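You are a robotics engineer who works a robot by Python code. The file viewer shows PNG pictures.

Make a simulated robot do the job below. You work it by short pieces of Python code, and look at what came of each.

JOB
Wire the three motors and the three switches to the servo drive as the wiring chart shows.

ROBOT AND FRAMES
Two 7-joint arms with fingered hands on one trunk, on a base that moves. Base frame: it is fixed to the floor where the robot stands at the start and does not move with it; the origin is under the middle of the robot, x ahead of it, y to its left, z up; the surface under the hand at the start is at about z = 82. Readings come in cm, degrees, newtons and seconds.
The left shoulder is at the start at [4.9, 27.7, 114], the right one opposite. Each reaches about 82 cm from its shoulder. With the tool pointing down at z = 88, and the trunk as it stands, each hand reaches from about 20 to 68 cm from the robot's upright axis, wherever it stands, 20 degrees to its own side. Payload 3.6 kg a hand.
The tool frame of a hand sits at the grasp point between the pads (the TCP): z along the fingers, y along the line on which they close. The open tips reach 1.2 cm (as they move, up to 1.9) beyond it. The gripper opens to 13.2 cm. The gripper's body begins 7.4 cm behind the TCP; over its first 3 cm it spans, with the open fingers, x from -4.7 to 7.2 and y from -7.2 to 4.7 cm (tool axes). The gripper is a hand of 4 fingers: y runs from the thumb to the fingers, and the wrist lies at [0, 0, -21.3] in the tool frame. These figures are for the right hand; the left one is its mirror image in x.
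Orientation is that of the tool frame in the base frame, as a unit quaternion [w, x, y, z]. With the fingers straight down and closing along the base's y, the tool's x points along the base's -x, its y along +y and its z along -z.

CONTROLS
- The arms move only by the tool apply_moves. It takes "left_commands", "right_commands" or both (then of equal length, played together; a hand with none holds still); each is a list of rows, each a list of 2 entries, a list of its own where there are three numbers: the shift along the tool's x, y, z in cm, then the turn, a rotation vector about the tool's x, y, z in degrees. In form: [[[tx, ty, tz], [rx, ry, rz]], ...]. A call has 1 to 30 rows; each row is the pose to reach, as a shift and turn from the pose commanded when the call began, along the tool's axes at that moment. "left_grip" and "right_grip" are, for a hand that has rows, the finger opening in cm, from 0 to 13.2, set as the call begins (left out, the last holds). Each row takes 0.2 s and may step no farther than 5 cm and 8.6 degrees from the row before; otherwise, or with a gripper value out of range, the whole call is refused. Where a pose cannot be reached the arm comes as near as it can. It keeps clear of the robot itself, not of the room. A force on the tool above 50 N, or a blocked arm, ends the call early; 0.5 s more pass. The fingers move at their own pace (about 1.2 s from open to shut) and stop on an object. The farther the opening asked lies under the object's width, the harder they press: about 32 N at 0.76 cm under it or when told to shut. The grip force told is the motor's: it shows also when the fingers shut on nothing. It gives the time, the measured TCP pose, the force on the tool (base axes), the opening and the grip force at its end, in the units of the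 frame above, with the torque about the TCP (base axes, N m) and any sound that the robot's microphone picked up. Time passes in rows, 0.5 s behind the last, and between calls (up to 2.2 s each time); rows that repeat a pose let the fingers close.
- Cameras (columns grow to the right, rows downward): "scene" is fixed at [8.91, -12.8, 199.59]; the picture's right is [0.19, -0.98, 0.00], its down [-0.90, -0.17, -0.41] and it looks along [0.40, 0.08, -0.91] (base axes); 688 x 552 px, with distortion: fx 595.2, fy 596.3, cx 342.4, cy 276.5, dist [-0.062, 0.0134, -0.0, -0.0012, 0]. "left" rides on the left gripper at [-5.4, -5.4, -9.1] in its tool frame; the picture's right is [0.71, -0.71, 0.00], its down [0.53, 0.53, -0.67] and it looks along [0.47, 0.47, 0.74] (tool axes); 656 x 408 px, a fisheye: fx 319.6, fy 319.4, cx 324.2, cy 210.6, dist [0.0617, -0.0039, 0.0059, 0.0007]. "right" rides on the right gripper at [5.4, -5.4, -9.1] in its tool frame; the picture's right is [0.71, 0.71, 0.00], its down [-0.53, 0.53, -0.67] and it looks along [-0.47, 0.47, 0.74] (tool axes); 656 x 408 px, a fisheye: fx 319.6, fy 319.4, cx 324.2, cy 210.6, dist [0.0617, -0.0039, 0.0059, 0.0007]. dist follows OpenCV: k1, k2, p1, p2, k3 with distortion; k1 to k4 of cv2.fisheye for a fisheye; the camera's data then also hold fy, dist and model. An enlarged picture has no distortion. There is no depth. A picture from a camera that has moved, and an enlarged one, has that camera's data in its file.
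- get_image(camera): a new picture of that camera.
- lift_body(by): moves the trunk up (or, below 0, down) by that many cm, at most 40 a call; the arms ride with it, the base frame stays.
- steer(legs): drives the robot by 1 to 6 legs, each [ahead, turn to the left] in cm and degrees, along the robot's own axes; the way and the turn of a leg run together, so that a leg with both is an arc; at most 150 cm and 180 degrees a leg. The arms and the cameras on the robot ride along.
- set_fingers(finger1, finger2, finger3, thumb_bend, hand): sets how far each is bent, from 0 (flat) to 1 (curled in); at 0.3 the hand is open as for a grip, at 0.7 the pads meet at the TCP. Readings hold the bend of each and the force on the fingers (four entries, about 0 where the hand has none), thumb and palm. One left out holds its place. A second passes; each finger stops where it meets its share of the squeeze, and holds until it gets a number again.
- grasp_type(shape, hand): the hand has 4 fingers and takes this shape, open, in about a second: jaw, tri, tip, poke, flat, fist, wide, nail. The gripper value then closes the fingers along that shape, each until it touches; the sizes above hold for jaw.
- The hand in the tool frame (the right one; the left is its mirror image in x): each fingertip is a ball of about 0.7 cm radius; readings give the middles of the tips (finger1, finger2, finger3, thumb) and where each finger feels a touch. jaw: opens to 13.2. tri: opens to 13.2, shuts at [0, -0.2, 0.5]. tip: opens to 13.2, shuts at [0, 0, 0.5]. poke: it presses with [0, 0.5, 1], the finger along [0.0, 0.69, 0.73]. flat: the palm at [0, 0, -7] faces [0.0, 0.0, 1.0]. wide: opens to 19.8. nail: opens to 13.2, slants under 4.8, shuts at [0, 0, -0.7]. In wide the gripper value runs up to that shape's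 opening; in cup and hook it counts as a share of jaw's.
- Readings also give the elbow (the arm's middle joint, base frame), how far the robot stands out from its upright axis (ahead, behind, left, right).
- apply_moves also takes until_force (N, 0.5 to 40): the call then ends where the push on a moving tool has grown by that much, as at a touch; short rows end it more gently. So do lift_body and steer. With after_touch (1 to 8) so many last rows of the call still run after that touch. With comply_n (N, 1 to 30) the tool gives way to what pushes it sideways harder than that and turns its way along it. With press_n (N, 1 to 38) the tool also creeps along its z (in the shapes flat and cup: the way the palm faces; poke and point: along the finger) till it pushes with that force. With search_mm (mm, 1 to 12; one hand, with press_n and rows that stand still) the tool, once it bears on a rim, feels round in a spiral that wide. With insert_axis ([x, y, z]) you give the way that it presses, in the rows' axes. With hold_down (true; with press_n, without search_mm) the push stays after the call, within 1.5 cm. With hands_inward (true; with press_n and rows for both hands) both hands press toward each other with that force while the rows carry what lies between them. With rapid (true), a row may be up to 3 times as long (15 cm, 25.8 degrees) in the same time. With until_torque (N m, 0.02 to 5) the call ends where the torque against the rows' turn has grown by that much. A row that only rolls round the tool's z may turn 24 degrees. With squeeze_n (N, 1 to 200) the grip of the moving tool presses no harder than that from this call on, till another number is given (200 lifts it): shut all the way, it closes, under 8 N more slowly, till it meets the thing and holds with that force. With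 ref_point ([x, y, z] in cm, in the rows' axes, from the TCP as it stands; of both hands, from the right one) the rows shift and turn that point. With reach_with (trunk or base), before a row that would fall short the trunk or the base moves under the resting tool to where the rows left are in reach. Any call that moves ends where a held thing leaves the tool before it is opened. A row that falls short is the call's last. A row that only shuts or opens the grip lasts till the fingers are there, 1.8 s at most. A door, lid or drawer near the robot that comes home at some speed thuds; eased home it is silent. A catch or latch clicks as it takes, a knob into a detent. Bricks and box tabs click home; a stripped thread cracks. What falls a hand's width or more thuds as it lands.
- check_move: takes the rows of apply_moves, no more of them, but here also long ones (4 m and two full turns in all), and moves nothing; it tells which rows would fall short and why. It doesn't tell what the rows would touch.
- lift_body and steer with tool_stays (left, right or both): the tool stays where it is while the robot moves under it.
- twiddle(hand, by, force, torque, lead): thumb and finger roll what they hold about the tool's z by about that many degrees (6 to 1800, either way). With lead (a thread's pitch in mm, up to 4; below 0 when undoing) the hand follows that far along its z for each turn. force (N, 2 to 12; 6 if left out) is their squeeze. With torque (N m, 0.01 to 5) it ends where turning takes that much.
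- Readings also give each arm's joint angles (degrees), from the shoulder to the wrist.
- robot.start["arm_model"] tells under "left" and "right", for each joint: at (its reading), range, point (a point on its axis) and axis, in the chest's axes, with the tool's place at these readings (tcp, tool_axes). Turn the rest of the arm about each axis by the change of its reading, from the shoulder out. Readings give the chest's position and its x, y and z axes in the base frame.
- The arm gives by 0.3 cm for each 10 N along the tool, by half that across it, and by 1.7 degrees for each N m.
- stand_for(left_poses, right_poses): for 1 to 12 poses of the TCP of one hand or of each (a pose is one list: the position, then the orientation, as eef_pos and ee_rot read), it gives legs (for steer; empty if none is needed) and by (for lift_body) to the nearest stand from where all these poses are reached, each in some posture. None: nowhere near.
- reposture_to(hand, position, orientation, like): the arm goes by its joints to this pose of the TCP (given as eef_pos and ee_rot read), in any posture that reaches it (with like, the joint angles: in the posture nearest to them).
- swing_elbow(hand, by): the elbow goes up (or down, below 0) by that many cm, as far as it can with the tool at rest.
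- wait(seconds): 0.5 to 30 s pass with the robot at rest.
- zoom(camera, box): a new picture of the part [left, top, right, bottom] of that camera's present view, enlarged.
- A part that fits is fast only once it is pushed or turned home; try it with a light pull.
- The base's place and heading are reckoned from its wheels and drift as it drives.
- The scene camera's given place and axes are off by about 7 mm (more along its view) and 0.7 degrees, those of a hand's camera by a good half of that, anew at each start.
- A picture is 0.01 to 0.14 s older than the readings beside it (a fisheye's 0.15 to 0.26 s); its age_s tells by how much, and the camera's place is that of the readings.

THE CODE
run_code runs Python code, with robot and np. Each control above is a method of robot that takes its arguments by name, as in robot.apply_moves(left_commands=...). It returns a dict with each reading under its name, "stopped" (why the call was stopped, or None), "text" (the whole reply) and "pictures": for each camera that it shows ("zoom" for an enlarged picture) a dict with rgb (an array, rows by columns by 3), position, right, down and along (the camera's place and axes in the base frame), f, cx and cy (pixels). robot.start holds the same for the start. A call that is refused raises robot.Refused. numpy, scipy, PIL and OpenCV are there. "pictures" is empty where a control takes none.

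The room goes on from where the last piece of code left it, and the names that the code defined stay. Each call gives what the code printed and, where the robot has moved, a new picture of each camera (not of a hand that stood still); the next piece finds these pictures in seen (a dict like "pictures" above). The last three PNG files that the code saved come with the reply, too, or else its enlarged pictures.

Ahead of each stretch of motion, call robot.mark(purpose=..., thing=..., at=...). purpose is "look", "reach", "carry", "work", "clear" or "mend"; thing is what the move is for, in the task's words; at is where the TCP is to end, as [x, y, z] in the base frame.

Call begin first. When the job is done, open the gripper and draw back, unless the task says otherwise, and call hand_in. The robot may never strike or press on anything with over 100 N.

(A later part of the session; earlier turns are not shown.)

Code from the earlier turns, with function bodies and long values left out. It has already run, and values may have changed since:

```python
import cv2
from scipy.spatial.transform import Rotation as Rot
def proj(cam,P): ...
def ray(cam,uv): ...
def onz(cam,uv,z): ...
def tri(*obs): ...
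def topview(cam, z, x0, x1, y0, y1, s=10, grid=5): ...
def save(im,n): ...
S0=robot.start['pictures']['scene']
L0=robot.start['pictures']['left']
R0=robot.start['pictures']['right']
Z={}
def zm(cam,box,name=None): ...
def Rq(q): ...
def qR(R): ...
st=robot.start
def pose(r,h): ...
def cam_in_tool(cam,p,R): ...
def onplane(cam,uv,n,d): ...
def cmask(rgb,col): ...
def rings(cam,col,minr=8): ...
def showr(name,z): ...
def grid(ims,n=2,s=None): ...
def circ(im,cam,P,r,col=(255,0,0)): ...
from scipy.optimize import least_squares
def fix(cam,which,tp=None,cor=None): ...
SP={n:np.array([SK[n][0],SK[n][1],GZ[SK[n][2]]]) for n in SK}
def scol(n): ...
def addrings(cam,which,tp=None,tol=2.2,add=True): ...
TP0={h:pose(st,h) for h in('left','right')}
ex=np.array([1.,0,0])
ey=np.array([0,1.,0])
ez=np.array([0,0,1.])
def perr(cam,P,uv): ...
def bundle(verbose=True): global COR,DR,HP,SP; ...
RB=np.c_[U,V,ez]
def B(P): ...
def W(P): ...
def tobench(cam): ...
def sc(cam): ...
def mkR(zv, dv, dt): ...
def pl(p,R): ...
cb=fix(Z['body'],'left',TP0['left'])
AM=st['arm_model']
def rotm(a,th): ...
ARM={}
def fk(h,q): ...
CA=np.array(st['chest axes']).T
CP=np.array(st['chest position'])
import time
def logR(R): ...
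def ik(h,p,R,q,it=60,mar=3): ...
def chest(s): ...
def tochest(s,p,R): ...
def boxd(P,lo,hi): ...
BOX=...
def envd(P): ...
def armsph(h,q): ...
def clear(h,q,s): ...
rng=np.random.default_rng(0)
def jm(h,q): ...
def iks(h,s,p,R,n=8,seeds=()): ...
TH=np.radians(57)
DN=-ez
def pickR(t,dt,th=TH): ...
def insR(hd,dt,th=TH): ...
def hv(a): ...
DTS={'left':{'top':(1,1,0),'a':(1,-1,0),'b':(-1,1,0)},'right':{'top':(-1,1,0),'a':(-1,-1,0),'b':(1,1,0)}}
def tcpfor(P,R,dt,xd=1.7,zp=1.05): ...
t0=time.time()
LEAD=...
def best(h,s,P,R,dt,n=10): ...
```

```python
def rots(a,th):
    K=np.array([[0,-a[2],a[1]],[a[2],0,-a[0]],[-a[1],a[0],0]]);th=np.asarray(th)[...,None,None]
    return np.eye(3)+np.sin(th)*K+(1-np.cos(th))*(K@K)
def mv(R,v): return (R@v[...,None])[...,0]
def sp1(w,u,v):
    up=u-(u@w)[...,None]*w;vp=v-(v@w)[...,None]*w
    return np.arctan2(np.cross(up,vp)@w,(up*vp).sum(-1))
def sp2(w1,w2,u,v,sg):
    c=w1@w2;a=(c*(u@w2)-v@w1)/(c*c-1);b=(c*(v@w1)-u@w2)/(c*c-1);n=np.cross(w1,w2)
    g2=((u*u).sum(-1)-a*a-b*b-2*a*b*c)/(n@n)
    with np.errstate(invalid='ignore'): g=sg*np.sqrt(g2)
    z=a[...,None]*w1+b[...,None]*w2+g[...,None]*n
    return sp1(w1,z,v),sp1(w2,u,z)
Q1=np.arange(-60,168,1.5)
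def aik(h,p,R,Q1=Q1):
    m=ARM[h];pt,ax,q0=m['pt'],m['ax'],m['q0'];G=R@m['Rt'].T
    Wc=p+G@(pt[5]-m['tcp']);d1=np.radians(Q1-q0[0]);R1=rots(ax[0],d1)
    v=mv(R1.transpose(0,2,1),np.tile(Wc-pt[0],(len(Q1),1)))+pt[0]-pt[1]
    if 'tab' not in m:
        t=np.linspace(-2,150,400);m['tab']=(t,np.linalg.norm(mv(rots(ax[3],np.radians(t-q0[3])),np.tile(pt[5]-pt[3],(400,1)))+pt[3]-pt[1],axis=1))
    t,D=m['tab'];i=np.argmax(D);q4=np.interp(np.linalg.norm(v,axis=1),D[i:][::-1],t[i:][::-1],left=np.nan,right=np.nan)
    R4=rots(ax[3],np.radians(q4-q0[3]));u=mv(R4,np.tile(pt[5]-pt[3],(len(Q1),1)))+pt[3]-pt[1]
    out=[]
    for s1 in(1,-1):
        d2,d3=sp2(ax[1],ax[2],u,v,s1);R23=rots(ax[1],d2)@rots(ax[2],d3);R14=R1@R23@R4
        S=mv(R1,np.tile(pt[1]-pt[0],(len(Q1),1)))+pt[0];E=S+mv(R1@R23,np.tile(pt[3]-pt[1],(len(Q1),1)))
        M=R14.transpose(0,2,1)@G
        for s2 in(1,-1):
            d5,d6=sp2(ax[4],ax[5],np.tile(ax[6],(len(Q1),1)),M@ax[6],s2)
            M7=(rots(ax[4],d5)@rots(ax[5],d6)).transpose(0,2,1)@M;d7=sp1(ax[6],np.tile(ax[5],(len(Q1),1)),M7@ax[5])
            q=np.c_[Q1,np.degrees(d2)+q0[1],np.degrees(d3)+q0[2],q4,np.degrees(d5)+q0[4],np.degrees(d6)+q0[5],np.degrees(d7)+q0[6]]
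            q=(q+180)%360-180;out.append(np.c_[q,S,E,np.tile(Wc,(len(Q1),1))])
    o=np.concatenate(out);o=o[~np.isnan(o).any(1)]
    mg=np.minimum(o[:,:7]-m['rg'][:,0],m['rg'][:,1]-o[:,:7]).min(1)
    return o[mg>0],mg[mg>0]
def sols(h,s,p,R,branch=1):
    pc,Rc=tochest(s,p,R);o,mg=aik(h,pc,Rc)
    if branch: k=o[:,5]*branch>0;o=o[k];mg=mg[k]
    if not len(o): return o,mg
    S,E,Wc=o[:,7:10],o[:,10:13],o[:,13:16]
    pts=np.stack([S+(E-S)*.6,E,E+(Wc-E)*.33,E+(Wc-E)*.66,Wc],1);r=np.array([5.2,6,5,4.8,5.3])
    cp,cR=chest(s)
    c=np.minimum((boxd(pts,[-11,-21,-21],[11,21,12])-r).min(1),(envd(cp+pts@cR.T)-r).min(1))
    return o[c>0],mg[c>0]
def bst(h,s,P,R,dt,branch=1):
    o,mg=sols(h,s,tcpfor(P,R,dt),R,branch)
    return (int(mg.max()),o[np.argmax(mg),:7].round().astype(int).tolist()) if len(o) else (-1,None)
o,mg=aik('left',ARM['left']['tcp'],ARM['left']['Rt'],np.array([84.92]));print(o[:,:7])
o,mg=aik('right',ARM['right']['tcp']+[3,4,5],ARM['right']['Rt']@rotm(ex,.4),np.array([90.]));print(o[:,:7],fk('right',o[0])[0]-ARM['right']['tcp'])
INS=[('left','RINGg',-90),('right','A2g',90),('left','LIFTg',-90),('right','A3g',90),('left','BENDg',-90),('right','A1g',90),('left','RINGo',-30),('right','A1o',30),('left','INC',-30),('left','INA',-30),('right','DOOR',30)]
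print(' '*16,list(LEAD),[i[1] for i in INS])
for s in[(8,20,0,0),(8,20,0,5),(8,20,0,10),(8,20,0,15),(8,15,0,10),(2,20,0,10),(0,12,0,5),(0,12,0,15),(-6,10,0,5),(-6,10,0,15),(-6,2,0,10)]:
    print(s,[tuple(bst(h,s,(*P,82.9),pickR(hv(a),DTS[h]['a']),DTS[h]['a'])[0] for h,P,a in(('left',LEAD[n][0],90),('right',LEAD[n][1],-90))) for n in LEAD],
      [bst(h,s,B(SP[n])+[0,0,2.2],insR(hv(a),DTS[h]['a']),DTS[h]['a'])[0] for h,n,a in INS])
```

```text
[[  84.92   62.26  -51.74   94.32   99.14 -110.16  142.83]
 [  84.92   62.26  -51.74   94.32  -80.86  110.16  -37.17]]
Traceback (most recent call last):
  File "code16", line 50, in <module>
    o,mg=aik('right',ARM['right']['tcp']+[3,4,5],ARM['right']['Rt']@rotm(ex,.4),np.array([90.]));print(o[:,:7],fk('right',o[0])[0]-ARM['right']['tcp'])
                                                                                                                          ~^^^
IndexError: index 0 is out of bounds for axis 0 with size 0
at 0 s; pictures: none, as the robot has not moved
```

```python
qq=np.array([60,30,-40,70,20,50,10.]);p,R,_,_=fk('right',qq);print(aik('right',p,R,np.array([60.]))[0][:,:7])
INS=[('left','RINGg',-90),('right','A2g',90),('left','LIFTg',-90),('right','A3g',90),('left','BENDg',-90),('right','A1g',90),('left','RINGo',-30),('right','A1o',30),('left','INC',-30),('left','INA',-30),('right','DOOR',30)]
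print(' '*16,list(LEAD),[i[1] for i in INS])
for s in[(8,20,0,0),(8,20,0,5),(8,20,0,10),(8,20,0,15),(8,15,0,10),(2,20,0,10),(2,20,0,0),(0,12,0,5),(0,12,0,15),(-6,10,0,5),(-6,10,0,15),(-6,2,0,10)]:
    print(s,[tuple(bst(h,s,(*P,82.9),pickR(hv(a),DTS[h]['a']),DTS[h]['a'])[0] for h,P,a in(('left',LEAD[n][0],90),('right',LEAD[n][1],-90))) for n in LEAD],
      [bst(h,s,B(SP[n])+[0,0,2.2],insR(hv(a),DTS[h]['a']),DTS[h]['a'])[0] for h,n,a in INS])
```

```text
[[  60.    -16.1    40.01   70.02   99.02  -77.08 -122.06]
 [  60.    -16.1    40.01   70.02  -80.98   77.09   57.94]
 [  60.     30.01  -40.01   70.02 -159.98  -49.98 -170.02]
 [  60.     30.01  -40.01   70.02   20.02   49.99    9.99]]
                 ['O1', 'Y1', 'Y2', 'G1', 'G2', 'Y3', 'O2'] ['RINGg', 'A2g', 'LIFTg', 'A3g', 'BENDg', 'A1g', 'RINGo', 'A1o', 'INC', 'INA', 'DOOR']
(8, 20, 0, 0) [(17, 18), (19, 21), (22, 18), (20, 21), (13, 16), (26, 2), (-1, -1)] [44, 59, 52, 59, 57, 51, 28, 40, 21, 39, 52]
(8, 20, 0, 5) [(15, 19), (20, 20), (21, 18), (19, 20), (19, 21), (24, 9), (-1, 6)] [47, 56, 54, 61, 59, 48, 30, 40, 18, 36, 55]
(8, 20, 0, 10) [(13, 21), (20, 20), (20, 19), (19, 19), (18, 19), (21, 14), (5, 15)] [48, 53, 56, 60, 61, 45, 34, 34, 14, 33, 60]
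(8, 20, 0, 15) [(8, 23), (20, 20), (20, 20), (19, 19), (18, 19), (20, 18), (3, 21)] [42, 48, 56, 56, 61, 40, 39, 28, 10, 30, 66]
(8, 15, 0, 10) [(19, 20), (20, 20), (20, 20), (18, 20), (16, 20), (21, 16), (11, 13)] [38, 45, 53, 53, 59, 35, 39, 37, 25, 36, 51]
(2, 20, 0, 10) [(-1, 24), (21, 20), (20, 21), (19, 20), (19, 20), (21, 17), (7, 21)] [-1, 24, 29, 34, 38, -1, 47, 42, 6, 31, 68]
(2, 20, 0, 0) [(14, 21), (20, 20), (20, 19), (20, 21), (20, 21), (24, 11), (12, 6)] [13, 40, 42, 46, 49, 28, 42, 50, 16, 37, 64]
(0, 12, 0, 5) [(18, 21), (22, 19), (20, 20), (19, 21), (18, 21), (20, 19), (20, 13)] [-1, -1, -1, -1, 20, -1, 58, 32, 29, 47, 61]
(0, 12, 0, 15) [(-1, 24), (25, 17), (21, 21), (22, 19), (19, 20), (19, 19), (16, 18)] [-1, -1, -1, -1, -1, -1, 67, 24, 21, 40, 70]
(-6, 10, 0, 5) [(-1, 23), (24, 15), (21, 20), (21, 19), (19, 20), (20, 20), (23, 17)] [-1, -1, -1, -1, -1, -1, 62, 17, 26, 45, 66]
(-6, 10, 0, 15) [(-1, 26), (28, -1), (24, 22), (24, 19), (22, 18), (20, 20), (19, 20)] [-1, -1, -1, -1, -1, -1, 50, -1, -1, 37, 51]
(-6, 2, 0, 10) [(23, 22), (30, -1), (24, 18), (25, 10), (23, 12), (19, 20), (20, 18)] [-1, -1, -1, -1, -1, -1, 34, -1, 39, 52, 70]
at 0 s; pictures: none, as the robot has not moved
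```

```python
ims=[]
for h,box in(('left',[60,145,220,310]),('right',[365,190,525,360])):
    c=fix(zm('scene',box,'w'+h),'scene');im=c['rgb'].copy();p,R=TP0[h]
    P,Rr,ps,ax=fk(h,ARM[h]['q0']);off=p-(CP+CA@P);ps=CP+ps@CA.T+off;ax=ax@CA.T
    def poly(pts,col,closed=True): cv2.polylines(im,[np.round(proj(c,pts)*16).astype(np.int32)],closed,col,1,cv2.LINE_AA,4)
    t=np.linspace(0,2*np.pi,50)[:,None]
    for z,r in((-9.5,4.3),(-15.5,3.5)): poly(p+(np.c_[r*np.cos(t),r*np.sin(t),z+0*t])@R.T,(255,0,0))
    a=ax[5];b=np.cross(a,ez);b/=np.linalg.norm(b);d=np.cross(a,b)
    for k in(-5,0,5): poly(ps[5]+a*k+3.5*(b*np.cos(t)+d*np.sin(t)),(255,255,0))
    circ(im,c,ps[5],5,(0,255,0))
    for T in st[h+'_fingertips']: circ(im,c,p+R@T,.7)
    ims.append(im)
save(grid(ims),'a.png')
```

```text
at 0 s; pictures: a.png
```

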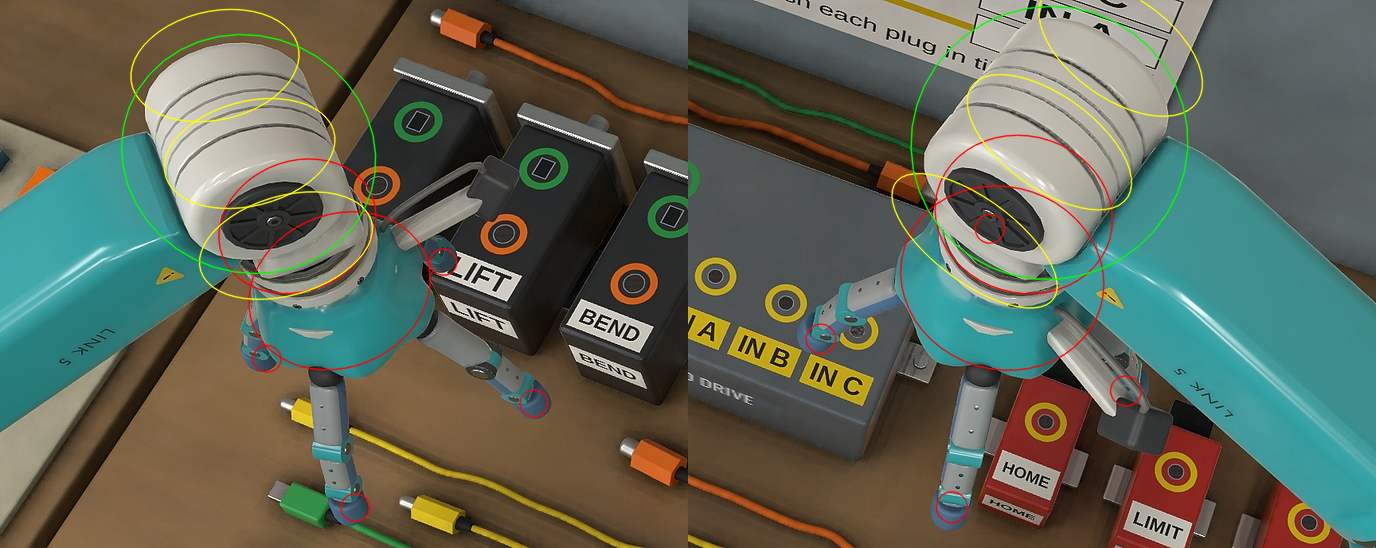

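```python
for s in[(0,0,12.1,5),(0,0,12.1,10),(0,0,12.1,15),(0,0,12.1,20),(-4,-.85,12.1,5),(-4,-.85,12.1,10),(-4,-.85,12.1,15),(-7,-1.5,12.1,10),(0,0,0,12),(-4,0,0,12)]:
    print(s,[bst(h,s,(*P,83),pickR(hv(a),DTS[h]['a']),DTS[h]['a'])[0] for h,P,a in(('left',LEAD['O2'][0],90),('right',LEAD['O2'][1],-90))],
      [bst(h,s,B(SP[n])+[0,0,2.2],insR(hv(a),DTS[h]['a']),DTS[h]['a'])[0] for h,n,a in[('left','RINGo',0),('left','RINGo',-20),('left','BENDo',0),('right','A1o',10),('right','A2o',10),('right','A2o',30)]])
print('far')
for s in[(8,17,hd,l) for hd in(-20,0,10,15,20,25) for l in(-3,5)]:
    print(s,'orange R: right',bst('right',s,(72.3,.9,83),pickR(hv(-90),DTS['right']['top'],np.radians(52)),DTS['right']['top']),'left',bst('left',s,(72.3,.9,83),pickR(hv(-90),DTS['left']['top'],np.radians(52)),DTS['left']['top'])[0],
     'green R',bst('right',s,(71,-36,83),pickR(hv(-80),DTS['right']['top']),DTS['right']['top'])[0])
```

```text
(0, 0, 12.1, 5) [22, 10] [64, 49, 50, 13, 28, 37]
(0, 0, 12.1, 10) [20, 18] [59, 43, 46, -1, 24, 34]
(0, 0, 12.1, 15) [18, 18] [52, 32, 41, -1, 20, 29]
(0, 0, 12.1, 20) [17, 19] [41, -1, 38, -1, 11, 24]
(-4, -0.85, 12.1, 5) [21, 15] [45, -1, 56, -1, 22, 32]
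(-4, -0.85, 12.1, 10) [20, 19] [38, -1, 53, -1, 16, 28]
(-4, -0.85, 12.1, 15) [19, 20] [24, -1, 52, -1, -1, 22]
(-7, -1.5, 12.1, 10) [20, 19] [-1, -1, 57, -1, -1, 19]
(0, 0, 0, 12) [19, 18] [66, 63, 32, -1, -1, 8]
(-4, 0, 0, 12) [20, 19] [63, 48, 40, -1, -1, -1]
far
(8, 17, -20, -3) orange R: right (-1, None) left 47 green R -1
(8, 17, -20, 5) orange R: right (-1, None) left 30 green R -1
(8, 17, 0, -3) orange R: right (-1, None) left -1 green R 35
(8, 17, 0, 5) orange R: right (-1, None) left -1 green R 24
(8, 17, 10, -3) orange R: right (-1, None) left -1 green R 34
(8, 17, 10, 5) orange R: right (-1, None) left -1 green R 38
(8, 17, 15, -3) orange R: right (15, [90, -7, 123, 26, 28, 90, 65]) left -1 green R 33
(8, 17, 15, 5) orange R: right (-1, None) left -1 green R 37
(8, 17, 20, -3) orange R: right (17, [94, 26, -127, 47, -79, 98, 96]) left -1 green R 33
(8, 17, 20, 5) orange R: right (18, [81, 18, -121, 28, -88, 96, 92]) left -1 green R 38
(8, 17, 25, -3) orange R: right (18, [96, 36, -128, 59, -79, 96, 103]) left -1 green R 33
(8, 17, 25, 5) orange R: right (21, [84, 30, -123, 47, -85, 94, 102]) left -1 green R 39
at 0 s; pictures: none, as the robot has not moved
```

```python
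PM={'o':dict(L=3.2,Rc=1.2,pl=1.2,pr=.58,rl=1.0),'y':dict(L=3.0,Rc=1.0,pl=1.2,pr=.43,rl=1.0),'g':dict(L=3.0,w=1.05,t=.8,pl=1.2,pw=.65,pt=.4,rl=1.0)}
def sect(col,m=None):
    m=m or PM[col]
    if col=='g':
        w,t,c=m['w'],m['t'],.18
        return np.array([[w,t-c],[w-c,t],[-w+c,t],[-w,t-c],[-w,-t+c],[-w+c,-t],[w-c,-t],[w,-t+c]])
    a=np.radians(np.arange(6)*60);return m['Rc']*np.c_[np.cos(a),np.sin(a)]
def prism(s,a0,a1,s1=None):
    s1=s if s1 is None else s1
    return np.r_[np.c_[np.full(len(s),a0),s],np.c_[np.full(len(s),a1),s1]]
def parts(col,m=None):
    m=m or PM[col];L=m['L']/2;a=np.radians(np.arange(16)*22.5);c=np.c_[np.cos(a),np.sin(a)]
    ps=np.array([[1,1],[-1,1],[-1,-1],[1,-1]])*[m['pw'],m['pt']] if col=='g' else c*m['pr']
    return prism(sect(col,m),-L,L),prism(ps,L,L+m['pl']),prism(c*.55,-L,-L-m['rl'],c*.33)
# plug frame: x toward pin, y across (wide), z top
def hull(uv): return uv[cv2.convexHull(uv.astype(np.float32),returnPoints=False)[:,0]]
def drawplug(im,cam,col,P,R,colr=(0,255,255),m=None):
    for i,pt in enumerate(parts(col,m)):
        uv=proj(cam,P+pt@R.T);cv2.polylines(im,[np.round(hull(uv)*16).astype(np.int32)],True,colr,1,cv2.LINE_AA,4)
        if i==1: cv2.polylines(im,[np.round(uv[len(uv)//2:]*16).astype(np.int32)],True,colr,1,cv2.LINE_AA,4)
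    return im
def pmask(rgb,col):
    h=cv2.cvtColor(cv2.GaussianBlur(np.ascontiguousarray(rgb),(0,0),.7),cv2.COLOR_RGB2HSV).astype(int);H,S,Vv=h[...,0],h[...,1],h[...,2]
    if col=='g': return (H>48)&(H<78)&(S>100)&(Vv>25)
    if col=='o': return (H>5)&(H<15)&(S>180)&(Vv>55)
    return (H>19)&(H<32)&(S>170)&(Vv>55)
def fingermask(rgb):
    h=cv2.cvtColor(cv2.GaussianBlur(np.ascontiguousarray(rgb),(0,0),1),cv2.COLOR_RGB2HSV).astype(int)
    return (h[...,0]>80)&(h[...,0]<120)&(h[...,1]>75)
def fitplug(cams,col,model,x0,sig,its=(0.6,0.35,0.2,0.12,0.1)):
    # model(x)->(P,R,dims); sig: prior sd
    x0=np.array(x0,float);x=x0.copy();MS=[(pmask(c['rgb'],col),fingermask(c['rgb'])) for c in cams]
    for rad in its:
        P,R,m=model(x);body,pin,rel=parts(col,m);E=[]
        for c,(M,F) in zip(cams,MS):
            uv=proj(c,P+body@R.T);idx=cv2.convexHull(uv.astype(np.float32),returnPoints=False)[:,0];cen=uv.mean(0)
            sc_=np.linalg.norm(proj(c,P+c['right']*.1)-proj(c,P))*10;n=max(3,int(rad*sc_));k=np.arange(-n,n+1)
            ex_=[hull(proj(c,P+q@R.T)).astype(np.float32) for q in(pin,rel)]
            for i,j in zip(idx,np.roll(idx,-1)):
                d=uv[j]-uv[i];ln=np.linalg.norm(d)
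                if ln<.15*sc_: continue
                nn=np.array([d[1],-d[0]])/ln;nn*=np.sign(nn@(uv[i]-cen))
                for t in np.linspace(.12,.88,max(2,int(ln/sc_*5))):
                    q=uv[i]+t*d
                    if any(cv2.pointPolygonTest(e,(float(q[0]),float(q[1])),True)>-.1*sc_ for e in ex_): continue
                    S=np.round(q+k[:,None]*nn).astype(int)
                    if S.min()<0 or (S[:,0]>=M.shape[1]).any() or (S[:,1]>=M.shape[0]).any(): continue
                    mm=M[S[:,1],S[:,0]];tr=np.where(mm[:-1]&~mm[1:])[0]
                    if not len(tr): continue
                    b=tr[np.argmin(abs(k[tr]))]
                    if F[S[b+1:b+8,1],S[b+1:b+8,0]].any(): continue
                    E.append((c,i,j,t,nn,(S[b]+S[b+1])/2,sc_))
        def f(x):
            P,R,m=model(x);b=parts(col,m)[0]@R.T+P;UV={id(c):proj(c,b) for c in cams}
            return np.r_[[(UV[id(c)][i]*(1-t)+UV[id(c)][j]*t-q)@nn/s/.03 for c,i,j,t,nn,q,s in E],(x-x0)/sig]
        s=least_squares(f,x,loss='soft_l1');x=s.x
    res=s.fun[:len(E)]*.03
    return x,len(E),(np.median(abs(res)) if len(E) else 9),np.sqrt(np.diag(np.linalg.pinv(s.jac.T@s.jac)))
ZT=82.0
def hz(col,m=None): m=m or PM[col];return m['t'] if col=='g' else m['Rc']*.866
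def zat(P,half=4,cam='scene',tp=None,name=None):
    # zoom centred on a bench point; returns corrected camera in bench frame
    base=S0 if cam=='scene' else CUR[cam]
    Pw=b2o(P) if cam!='scene' else W(P)
    uv=proj(base,Pw)[0];r=np.linalg.norm(proj(base,Pw+base['right']*half)[0]-uv)
    r=max(r,40 if cam=='scene' else 20);H_,W_=base['rgb'].shape[:2];ry=r*(.8 if cam=='scene' else 1)
    box=[max(0,uv[0]-r),max(0,uv[1]-ry),min(W_,uv[0]+r),min(H_,uv[1]+ry)]
    c=zm(cam,box,name)
    return sc(c) if cam=='scene' else hc(c,cam)
ims=[]
for col,P,a in[('o',(24.3,26.5),90),('o',(44,-28),-92),('y',(30.1,-20),-90),('y',(30.1,39.5),90),('g',(32.8,-8.3),-90),('g',(32.8,51.2),90)]:
    c=zat((*P,83))
    def model(x):
        m=dict(PM[col]);m['L']=x[3]
        if col=='g': m['w']=x[4];m['t']=x[5]
        else: m['Rc']=x[4]
        return np.array([x[0],x[1],ZT+hz(col,m)]),rotm(ez,np.radians(x[2])),m
    x,n,e,sd=fitplug([c],col,model,[*P,a,PM[col]['L'],PM[col].get('Rc',1.05),.8],np.array([1,1,10,.5,.3,.2]))
    print(col,x,n,round(e,3),sd);Pp,Rp,m=model(x);ims.append(drawplug(c['rgb'].copy(),c,col,Pp,Rp,m=m)[100:450,120:570])
save(grid(ims,3),'a.png')
```

```text
o [24.21 26.17 91.28  3.01  1.1   0.8 ] 36 0.008 [0.01 0.01 0.46 0.03 0.01 0.2 ]
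o [ 43.98 -27.9  -95.26   3.02   1.12   0.8 ] 40 0.008 [0.01 0.01 0.44 0.02 0.01 0.2 ]
y [ 30.06 -20.05 -90.14   3.05   0.89   0.8 ] 35 0.009 [0.01 0.01 0.45 0.03 0.01 0.2 ]
y [30.06 39.06 90.02  3.03  0.88  0.8 ] 34 0.01 [0.01 0.02 0.48 0.04 0.01 0.2 ]
g [ 32.72  -8.45 -89.4    2.81   0.89   0.85] 35 0.009 [0.04 0.02 0.5  0.03 0.04 0.2 ]
g [32.69 50.54 90.36  2.7   0.88  0.9 ] 36 0.009 [0.01 0.03 0.56 0.06 0.01 0.05]
at 0 s; pictures: a.png
```

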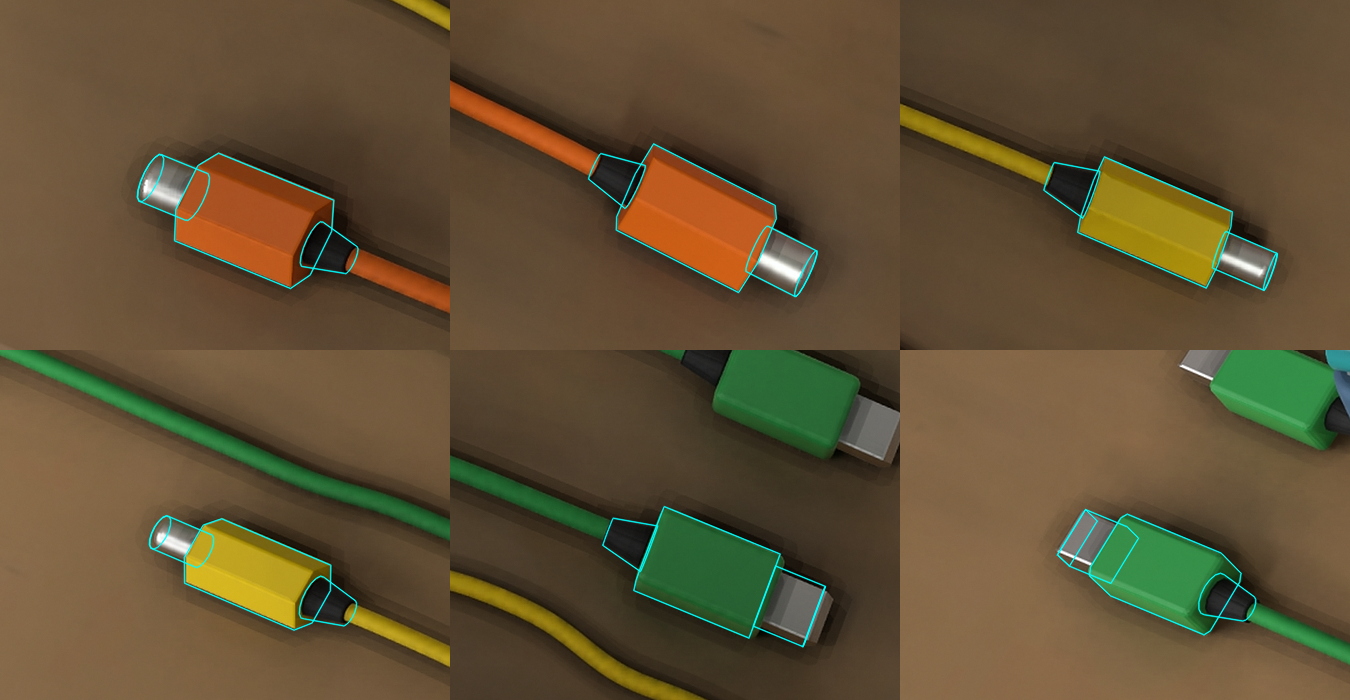

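```python
PM={'o':dict(L=3.0,Rc=1.1,pl=1.2,pr=.5,rl=1.0),'y':dict(L=3.0,Rc=.89,pl=1.2,pr=.36,rl=1.0),'g':dict(L=2.85,w=.92,t=.82,pl=1.3,pw=.6,pt=.4,rl=1.05)}
ODO=np.zeros(3)  # reckoned -> true (dx,dy,deg), base axes
def oR(): return RB.T@rotm(ez,np.radians(ODO[2]))
def o2b(P): return oR()@np.asarray(P,float)+RB.T@np.r_[ODO[:2],0]
def b2o(P): return oR().T@(np.asarray(P,float)-RB.T@np.r_[ODO[:2],0])
RD=dict(st);CUR={'left':L0,'right':R0}
def upd(r):
    for k,v in r.items():
        if k not in('pictures','text'): RD[k]=v
    for k,v in r.get('pictures',{}).items():
        if k in CUR: CUR[k]=v
    return r
def tp(h):
    p,R=pose(RD,h);return o2b(p),oR()@R
def hc(cam,h):
    c=fix(cam,h,pose(RD,h));c['position']=o2b(c['position'])
    for k in('right','down','along'): c[k]=oR()@c[k]
    return c
def stand():
    x,y,a=RD['robot x, y, heading'];p=o2b([x,y,0]);return (p[0],p[1],a+ODO[2]+12.1,RD['chest position'][2]-112.25)
def refresh(h): CUR[h]=robot.get_image(camera=h)['pictures'][h];return CUR[h]
def dense(start,wps,rnd=.5):
    # polyline of poses, corners rounded; returns dense pose list
    ps=[start]+list(wps);P=[];Q=[]
    for (p0,R0_),(p1,R1_) in zip(ps[:-1],ps[1:]):
        w=logR(R0_.T@R1_);n=max(1,int(max(np.linalg.norm(p1-p0)/5,np.degrees(np.linalg.norm(w))/8.6)*12))
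        for t in np.arange(n)/n: P.append(p0+(p1-p0)*t);Q.append(R0_@Rot.from_rotvec(w*t).as_matrix())
    P.append(ps[-1][0]);Q.append(ps[-1][1]);return np.array(P),np.array(Q)
def smooth(P,Q,k):
    n=len(P);P2=P.copy();Q2=Q.copy()
    for i in range(n):
        m=min(k,i,n-1-i)
        if m: P2[i]=P[i-m:i+m+1].mean(0);u,_,vt=np.linalg.svd(Q[i-m:i+m+1].mean(0));Q2[i]=u@vt
    return P2,Q2
def plan(W_,vl=4.2,va=7.5,k=8,ease=True,start=None,nmin=1):
    # W_: {hand:[(p,R),...]} same number of waypoints per hand; synchronised at waypoints
    S={h:(start or {}).get(h) or tp(h) for h in W_};nw=len(next(iter(W_.values())))
    D={h:([],[]) for h in W_}
    for i in range(nw):
        seg={h:((S[h] if i==0 else W_[h][i-1]),W_[h][i]) for h in W_}
        c=max(max(np.linalg.norm(np.asarray(b[0])-a[0])/vl,np.degrees(np.linalg.norm(logR(a[1].T@b[1])))/va) for a,b in seg.values());n=max(1,int(np.ceil(c*10)))
        for h,(a,b) in seg.items():
            w=logR(a[1].T@b[1])
            for t in np.arange(n)/n: D[h][0].append(np.asarray(a[0])+(np.asarray(b[0])-a[0])*t);D[h][1].append(a[1]@Rot.from_rotvec(w*t).as_matrix())
    out={}
    for h in W_:
        P,Q=smooth(np.array(D[h][0]+[np.asarray(W_[h][-1][0],float)]),np.array(D[h][1]+[W_[h][-1][1]]),k);N=len(P)-1
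        n=max(nmin,int(np.ceil(N/10))+(2 if ease and N>15 else 0))
        sp=np.ones(n)
        if ease and n>=4: sp[0]=.45;sp[1]=.85;sp[-1]=.3;sp[-2]=.7
        s=np.cumsum(sp)/sp.sum()*N;o=[]
        for x in s:
            i=min(int(x),N-1);t=x-i;o.append((P[i]+(P[i+1]-P[i])*t,Q[i]@Rot.from_rotvec(logR(Q[i].T@Q[i+1])*t).as_matrix()))
        out[h]=o
    return out
def rows(h,poses,start=None):
    p,R=start or tp(h)
    return [[(R.T@(P-p)).round(4).tolist(),np.degrees(Rot.from_matrix(R.T@Q).as_rotvec()).round(3).tolist()] for P,Q in poses]
def check(pl_,dz=0):
    kw={}
    for h,o in pl_.items():
        st_=max(1,int(np.ceil(len(o)/30)));o=o[::-1][::st_][::-1]
        kw[h+'_commands']=rows(h,[(P-[0,0,dz],Q) for P,Q in o])
    t=robot.check_move(**kw)['text'];return '\n'.join(l for l in t.split('\n') if 'fingertips at' not in l)
def show(r,hs=('left','right')):
    if r.get('stopped'): print('STOPPED',r['stopped'])
    keys=[k for k in r if k not in st and k not in('pictures',)]
    for k in keys: print(k,r[k])
    for h in hs:
        p,R=tp(h);print(h,'t',RD['t'],'tcp',p,'F',B(RD[h+'_contact_force']),'w',RD[h+'_width'],'grip',RD[h+'_finger_force'],RD[h+'_finger forces'],'q',np.round(RD[h+'_joint angles']).astype(int).tolist())
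def run(pl_,grip=None,quiet=False,**kw):
    n=len(next(iter(pl_.values())));i=0;nc=int(np.ceil(n/30));sz=int(np.ceil(n/nc));base={h:tp(h) for h in pl_}
    while i<n:
        a=dict(kw)
        for h,o in pl_.items():
            a[h+'_commands']=rows(h,o[i:i+sz],base[h]);base[h]=o[min(n,i+sz)-1]
            if grip and h in grip and i==0: a[h+'_grip']=grip[h]
        r=upd(robot.apply_moves(**a));i+=sz
        if r['stopped']: break
    if not quiet:
        show(r,list(pl_))
        for h,o in pl_.items():
            p,R=tp(h);print('  err',h,p-o[-1][0],np.degrees(logR(R@o[-1][1].T)))
    return r
def mark(purpose,thing,P): robot.mark(purpose=purpose,thing=thing,at=[round(float(x),1) for x in b2o(P)])
def track(h,poses,s,branch=1):
    return [int(m.max()) if len(m) else -1 for m in(sols(h,s,P,Q,branch)[1] for P,Q in poses)]
DT={'left':DTS['left']['a'],'right':DTS['right']['a']}
RL=pickR(hv(91.3),DT['left']);RR=pickR(hv(-90),DT['right'])
pL=tcpfor((24.2,25.6,88),RL,DT['left'],2.4);pR=tcpfor((25.7,-32.8,88),RR,DT['right'],2.4)
stt={h:(tp(h)[0]+[0,0,10],tp(h)[1]) for h in DT}
pl_=plan({'left':[(pL,RL)],'right':[(pR,RR)]},start=stt)
print(len(pl_['left']),stt['left'][0],stt['right'][0])
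for h in DT: print(track(h,pl_[h],(0,0,12.1,10)))
print(check(pl_,dz=10))
```

```text
20 [ 40.55  37.03 117.65] [ 47.45  -8.97 126.02]
[35, 36, 36, 33, 29, 26, 23, 21, 19, 18, 18, 18, 18, 20, 21, 24, 25, 23, 22, 22]
[30, 30, 29, 29, 28, 27, 28, 27, 27, 24, 21, 19, 16, 14, 12, 11, 10, 9, 9, 9]
every row is in reach
at 0 s; pictures: scene
```

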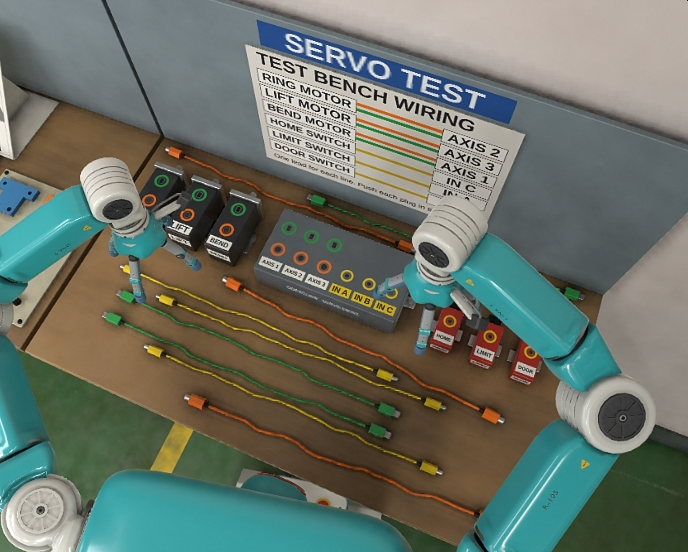

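```python
def SB(n): return B(SP[n])
def T(h,P,R,xd=1.7,zp=1.05): return (tcpfor(P,R,DT[h],xd,zp),R)
stt={h:(tp(h)[0]+[0,0,12],tp(h)[1]) for h in DT}
for aL,aR in((-10,30),(-30,40),(-45,45)):
    IL=insR(hv(aL),DT['left']);IR=insR(hv(aR),DT['right'])
    wp={'left':[(pL,RL),T('left',(24.2,25.6,83),RL),T('left',(27,25,92),RL),T('left',SB('RINGo')+[0,0,8],IL),T('left',SB('RINGo')+[0,0,2],IL)],
        'right':[(pR,RR),T('right',(25.7,-32.8,83),RR),T('right',(29,-28,92),RR),T('right',SB('A2o')+[0,0,8],IR),T('right',SB('A2o')+[0,0,2],IR)]}
    pl_=plan(wp,start=stt,k=3)
    for h in DT: print(track(h,pl_[h][::2],(0,0,12.1,12)))
    print(check(pl_,dz=12))
```

```text
[34, 36, 29, 23, 19, 18, 20, 23, 24, 21, 20, 23, 25, 30, 35, 43, 50, 59, 67, 55, 49]
[30, 29, 29, 28, 26, 21, 16, 13, 12, 14, 18, 17, 22, 28, 35, 40, 45, 48, 42, 35, 32]
every row is in reach
[34, 36, 28, 22, 19, 18, 20, 24, 23, 20, 21, 23, 27, 33, 41, 50, 58, 57, 30, 16]
[30, 29, 29, 28, 26, 20, 16, 13, 12, 17, 18, 17, 23, 30, 38, 45, 50, 45, 38, 35]
every row is in reach
[34, 36, 29, 23, 19, 18, 19, 23, 24, 21, 20, 23, 27, 33, 41, 50, 56, 43, -1, -1]
[30, 29, 29, 28, 26, 21, 16, 13, 12, 14, 19, 16, 22, 29, 37, 44, 51, 47, 39, 36]
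left hand would fall short: row 19, 20 (row 19: the arm is stretched; short by 2.3 cm and 5.0 degrees; the last pose is in reach with the trunk moved by -15.0 cm; with reach_with the robot looks for a place from which the rows are in reach)
at 0 s; pictures: scene
```

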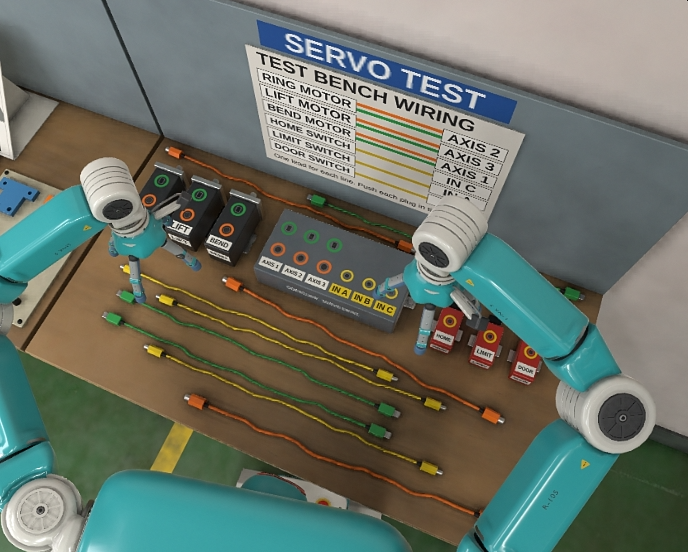

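```python
mark('reach','front orange lead',pL)
r=upd(robot.lift_body(by=12,tool_stays='both'));show(r);print(stand())
pl_=plan({'left':[(pL,RL)],'right':[(pR,RR)]})
c=check(pl_);print(c)
if c.startswith('every'):
    r=run(pl_,grip={'left':5.0,'right':5.0});print(r['text'])
```

```text
left t 2.4 tcp [ 40.65  37.08 107.71] F [-1.08 -0.23 -0.6 ] w 13.18 grip 0.0 [0.0, 0.0, 0.1, 0.1, 0.0, 0.0] q [71, 61, -57, 99, -90, 98, -38]
right t 2.4 tcp [ 47.51  -8.92 115.79] F [-0.42  0.52 -0.7 ] w 13.16 grip 0.0 [0.0, 0.0, 0.1, 0.0, 0.0, 0.0] q [91, 55, -66, 101, -77, 98, 156]
(np.float64(-0.10617616789579037), np.float64(0.1613276832132816), np.float64(12.1), 12.079999999999998)
every row is in reach
left joints allow a turn about the tool's z of [230.0, -110.0]
right joints allow a turn about the tool's z of [90.0, -250.0]
left t 7.6 tcp [23.98 26.08 90.69] F [-0.31  0.03  0.1 ] w 4.97 grip 0.0 [0.0, 0.1, 0.0, 0.0, 0.0, 0.0] q [91, 9, -120, 107, -90, 101, 62]
right t 7.6 tcp [ 25.66 -33.17  90.87] F [-0.29 -0.57  0.5 ] w 4.99 grip 0.0 [0.1, 0.0, 0.0, 0.0, 0.0, 0.0] q [75, 43, -123, 132, -102, 103, 81]
  err left [-0.21  0.05  0.11] [ 0.03  0.32 -0.17]
  err right [-0.04  0.06  0.29] [ 0.43 -0.26 -0.02]
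t: 7.6
left_eef_pos: [28.91, 20.47, 90.69]
left_ee_rot: [0.222, -0.256, 0.841, 0.423]
left_contact_force: [-0.3, 0.1, 0.1]
left_torque: [0.0, 0.0, 0.0]
left_width: 4.97
left_finger_force: 0.0
left_shape: jaw
left_bend: [0.55, 0.55, 0.55, 0.55]
left_finger forces: [0.0, 0.1, 0.0, 0.0, 0.0, 0.0]
left_fingertips: [[-3.05, 0.05, 0.44], [0.02, 3.09, 0.55], [3.07, 0.02, 0.5], [0.04, -3.24, 0.49]]
left_joint angles: [90.7, 8.8, -119.6, 107.1, -90.2, 101.0, 62.0]
left_elbow: [34.71, 21.54, 122.86]
right_eef_pos: [18.14, -37.81, 90.87]
right_ee_rot: [0.454, 0.773, -0.422, 0.136]
right_contact_force: [-0.4, -0.5, 0.5]
right_torque: [-0.02, -0.01, -0.02]
right_width: 4.99
right_finger_force: 0.0
right_shape: jaw
right_bend: [0.55, 0.55, 0.55, 0.55]
right_finger forces: [0.1, 0.0, 0.0, 0.0, 0.0, 0.0]
right_fingertips: [[3.16, 0.05, 0.54], [-0.03, 3.12, 0.57], [-3.07, -0.08, 0.53], [-0.07, -3.16, 0.54]]
right_joint angles: [74.7, 42.9, -122.6, 131.8, -102.2, 103.0, 81.0]
right_elbow: [31.55, -41.4, 119.86]
left joints allow a turn about the tool's z of: [230.0, -110.0]
right joints allow a turn about the tool's z of: [90.0, -250.0]
trunk travel left (down, up): [-52.0, 15.6]
robot x, y, heading: [-0.07, 0.18, -0.0]
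stands out: [41.3, 25.7, 35.0, 48.8]
chest position: [0.29, 0.04, 124.26]
chest axes: [[1.0, -0.0001, -0.0081], [0.0001, 1.0, 0.0001], [0.0081, -0.0001, 1.0]]
at 8 s; pictures: scene, right, left
```

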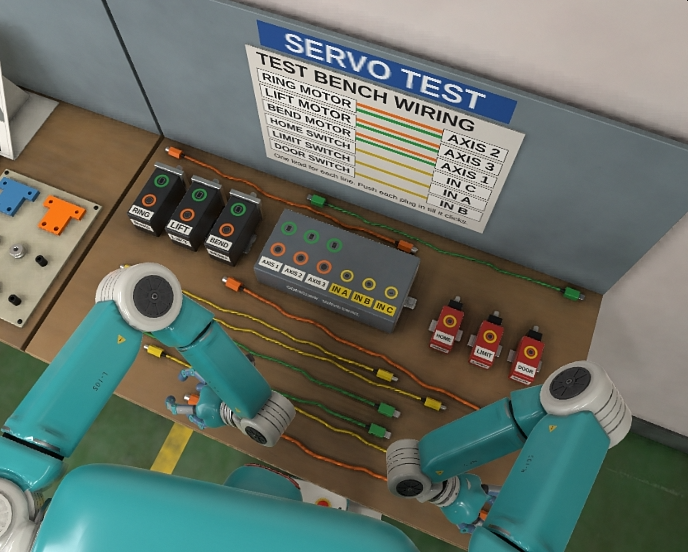

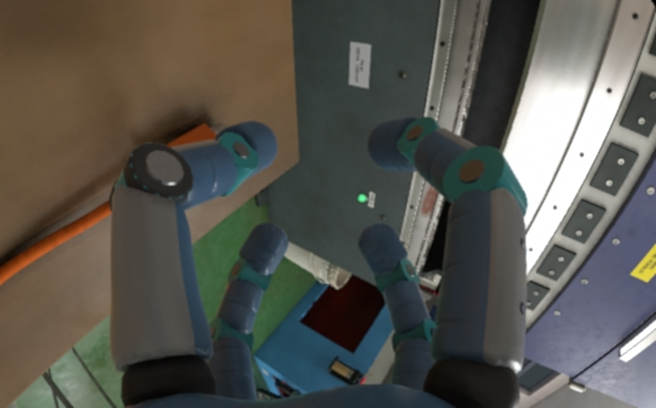

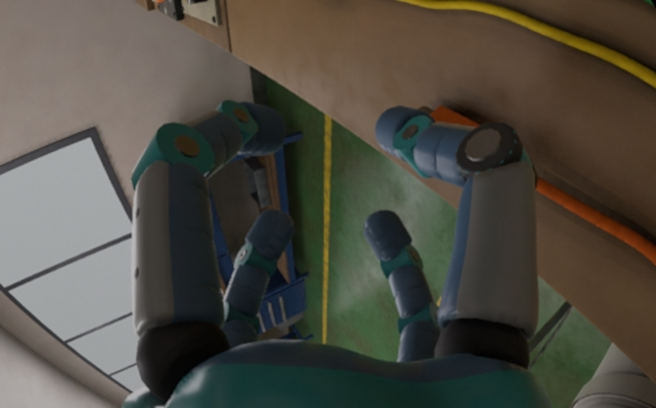

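```python
def ctool(cam,h):
    t=pose(RD,h);return cam_in_tool(fix(cam,h,t),*t)
ims=[]
for h in('left','right'):
    for k,box in enumerate([[100,70,300,270],[360,70,560,270]]):
        c=ctool(zm(h,box),h);Z[h+'k%d'%k]=c;im=c['rgb'].copy()
        for T_ in RD[h+'_fingertips']: circ(im,c,T_,.7)
        ims.append(im)
save(grid(ims),'a.png')
cL=zat((24.2,24,85),9);cR=zat((25.7,-31,85),9)
save(grid([cL['rgb'],cR['rgb']]),'b.png')
```

```text
at 8 s; pictures: a.png, b.png
```

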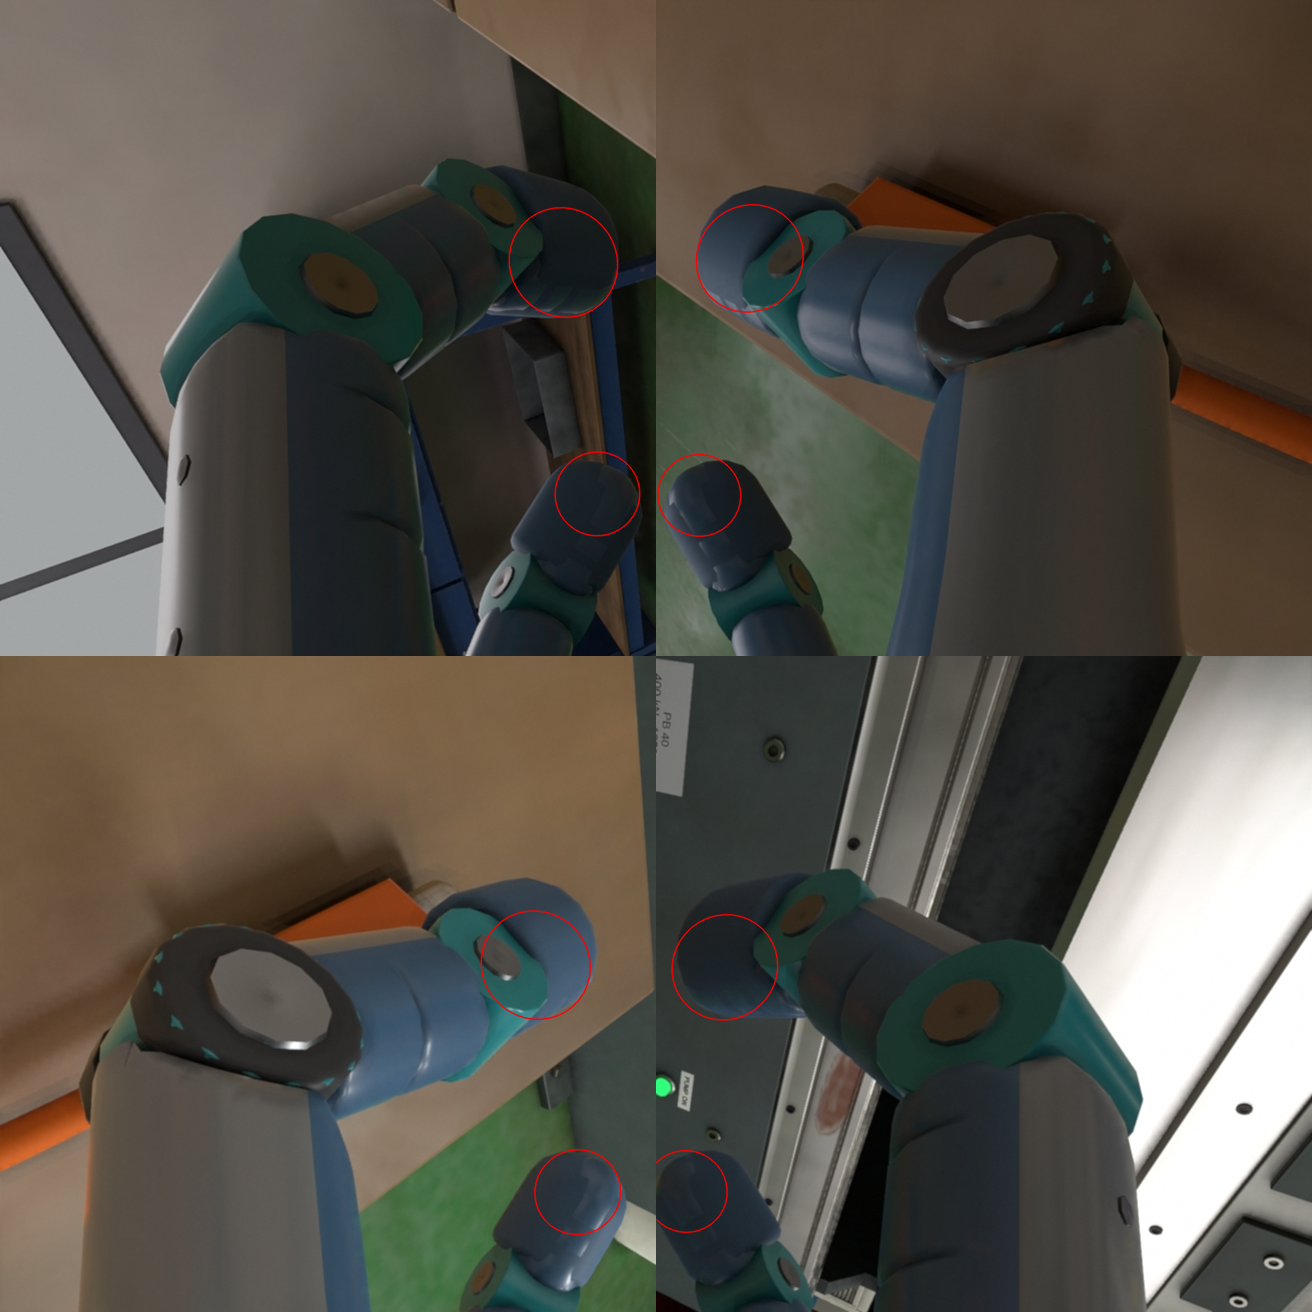

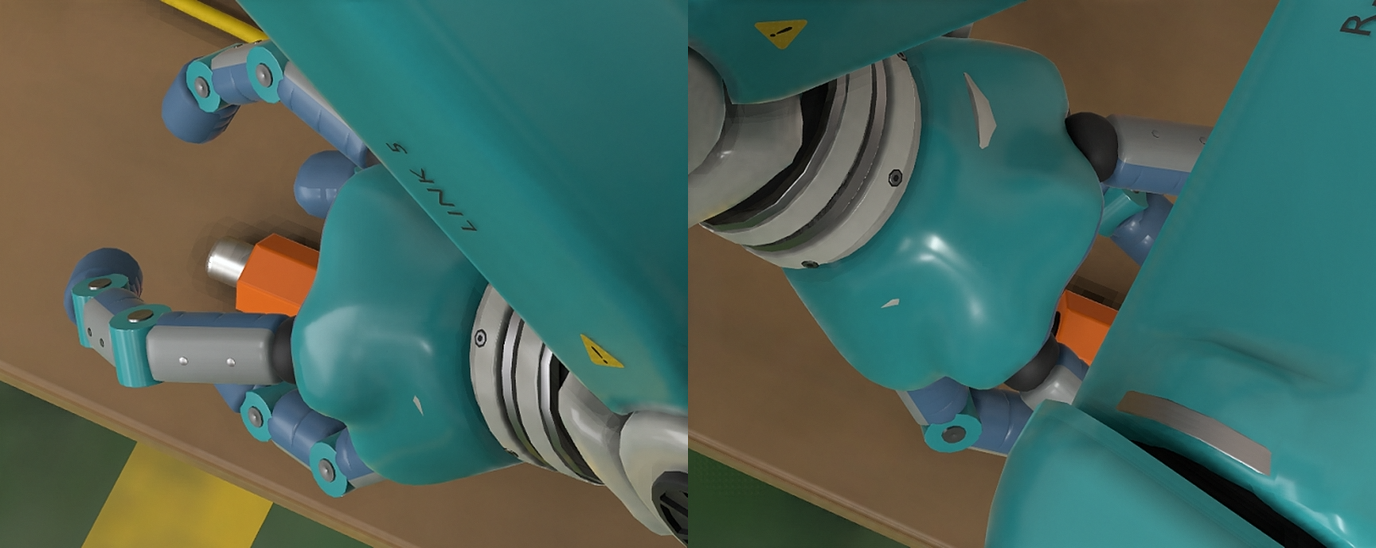

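```python
print('L f1 PIP',onplane(Z['leftk0'],[341,285],ey,-.8),'DIP',onplane(Z['leftk0'],[494,205],ey,-.7))
print('L th PIP',onplane(Z['leftk1'],[1002-656,279],ex,-.85),'DIP',onplane(Z['leftk1'],[791-656,256],ex,-.7))
print('R th PIP',onplane(Z['rightk0'],[268,997-656],ex,.85),'DIP',onplane(Z['rightk0'],[497,956-656],ex,.7))
print('R f1 PIP',onplane(Z['rightk1'],[961-656,1011-656],ey,-.8),'DIP',onplane(Z['rightk1'],[803-656,914-656],ey,-.7))
print('far DIP',onplane(Z['leftk0'],[503,582],ex,-.7),onplane(Z['leftk1'],[800-656,578],ey,-.7))
# knuckle radius
print(onplane(Z['leftk0'],[[245,228],[300,214],[423,325]],ey,-.75),onplane(Z['leftk0'],[[443,160],[543,240]],ey,-.65))
p,R=tp('left');cc=cam_in_tool(cL,p,R);print(cc['position'])
print(tri((cc,[100,285]),(Z['leftk0'],[503,582])))
```

```text
L f1 PIP [-5.11 -0.8  -3.73] DIP [-4.32 -0.7  -0.94]
L th PIP [-0.85 -5.39 -3.89] DIP [-0.7  -3.97 -1.42]
R th PIP [ 0.85 -5.46 -3.69] DIP [ 0.7  -3.92 -1.07]
R f1 PIP [ 5.36 -0.8  -3.7 ] DIP [ 4.57 -0.7  -0.88]
far DIP [-0.7   4.17 -1.17] [ 4.57 -0.7  -0.86]
[[-5.84 -0.75 -3.76]
 [-5.63 -0.75 -3.21]
 [-4.43 -0.75 -3.48]] [[-4.97 -0.65 -0.79]
 [-3.67 -0.65 -0.75]]
[-40.77  60.04 -89.33]
(array([-0.58,  4.5 , -0.86]), [0.04, 0.04])
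at 8 s; pictures: none, as the robot has not moved
```

```python
ZP=0.5
def T(h,P,R,xd=1.7,zp=ZP): return (tcpfor(P,R,DT[h],xd,zp),R)
def tabmodel(col): return lambda x:(np.array([x[0],x[1],ZT+hz(col)]),rotm(ez,np.radians(x[2])),None)
def tips(im,c,h):
    p,R=tp(h)
    for T_ in RD[h+'_fingertips']: circ(im,c,p+R@T_,.7)
    return im
ims=[]
for h,x0 in(('left',[24.21,26.17,91.3]),('right',[25.7,-33.3,-90])):
    P=[x0[0],x0[1],83];c1=zat(P,4);c2=zat(P,5,h)
    if h=='right':
        x0,n,e,sd=fitplug([c1,c2],'o',tabmodel('o'),x0,np.array([.5,1,5]));print(x0,n,e,sd)
    Pp,Rp,_=tabmodel('o')(x0)
    for c in(c1,c2): ims.append(tips(drawplug(c['rgb'].copy(),c,'o',Pp,Rp),c,h))
save(grid(ims),'a.png')
```

```text
Traceback (most recent call last):
  File "code26", line 11, in <module>
    P=[x0[0],x0[1],83];c1=zat(P,4);c2=zat(P,5,h)
                                      ~~~^^^^^^^
  File "code20", line 69, in zat
    c=zm(cam,box,name)
  File "code4", line 4, in zm
    p=robot.zoom(camera=cam,box=[int(b) for b in box])['pictures']['zoom']
      ~~~~~~~~~~^^^^^^^^^^^^^^^^^^^^^^^^^^^^^^^^^^^^^^
Refused: -190 is not a number from 0 to 408
at 8 s; pictures: 067_zoom.png, 068_zoom.png, 069_zoom.png
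```

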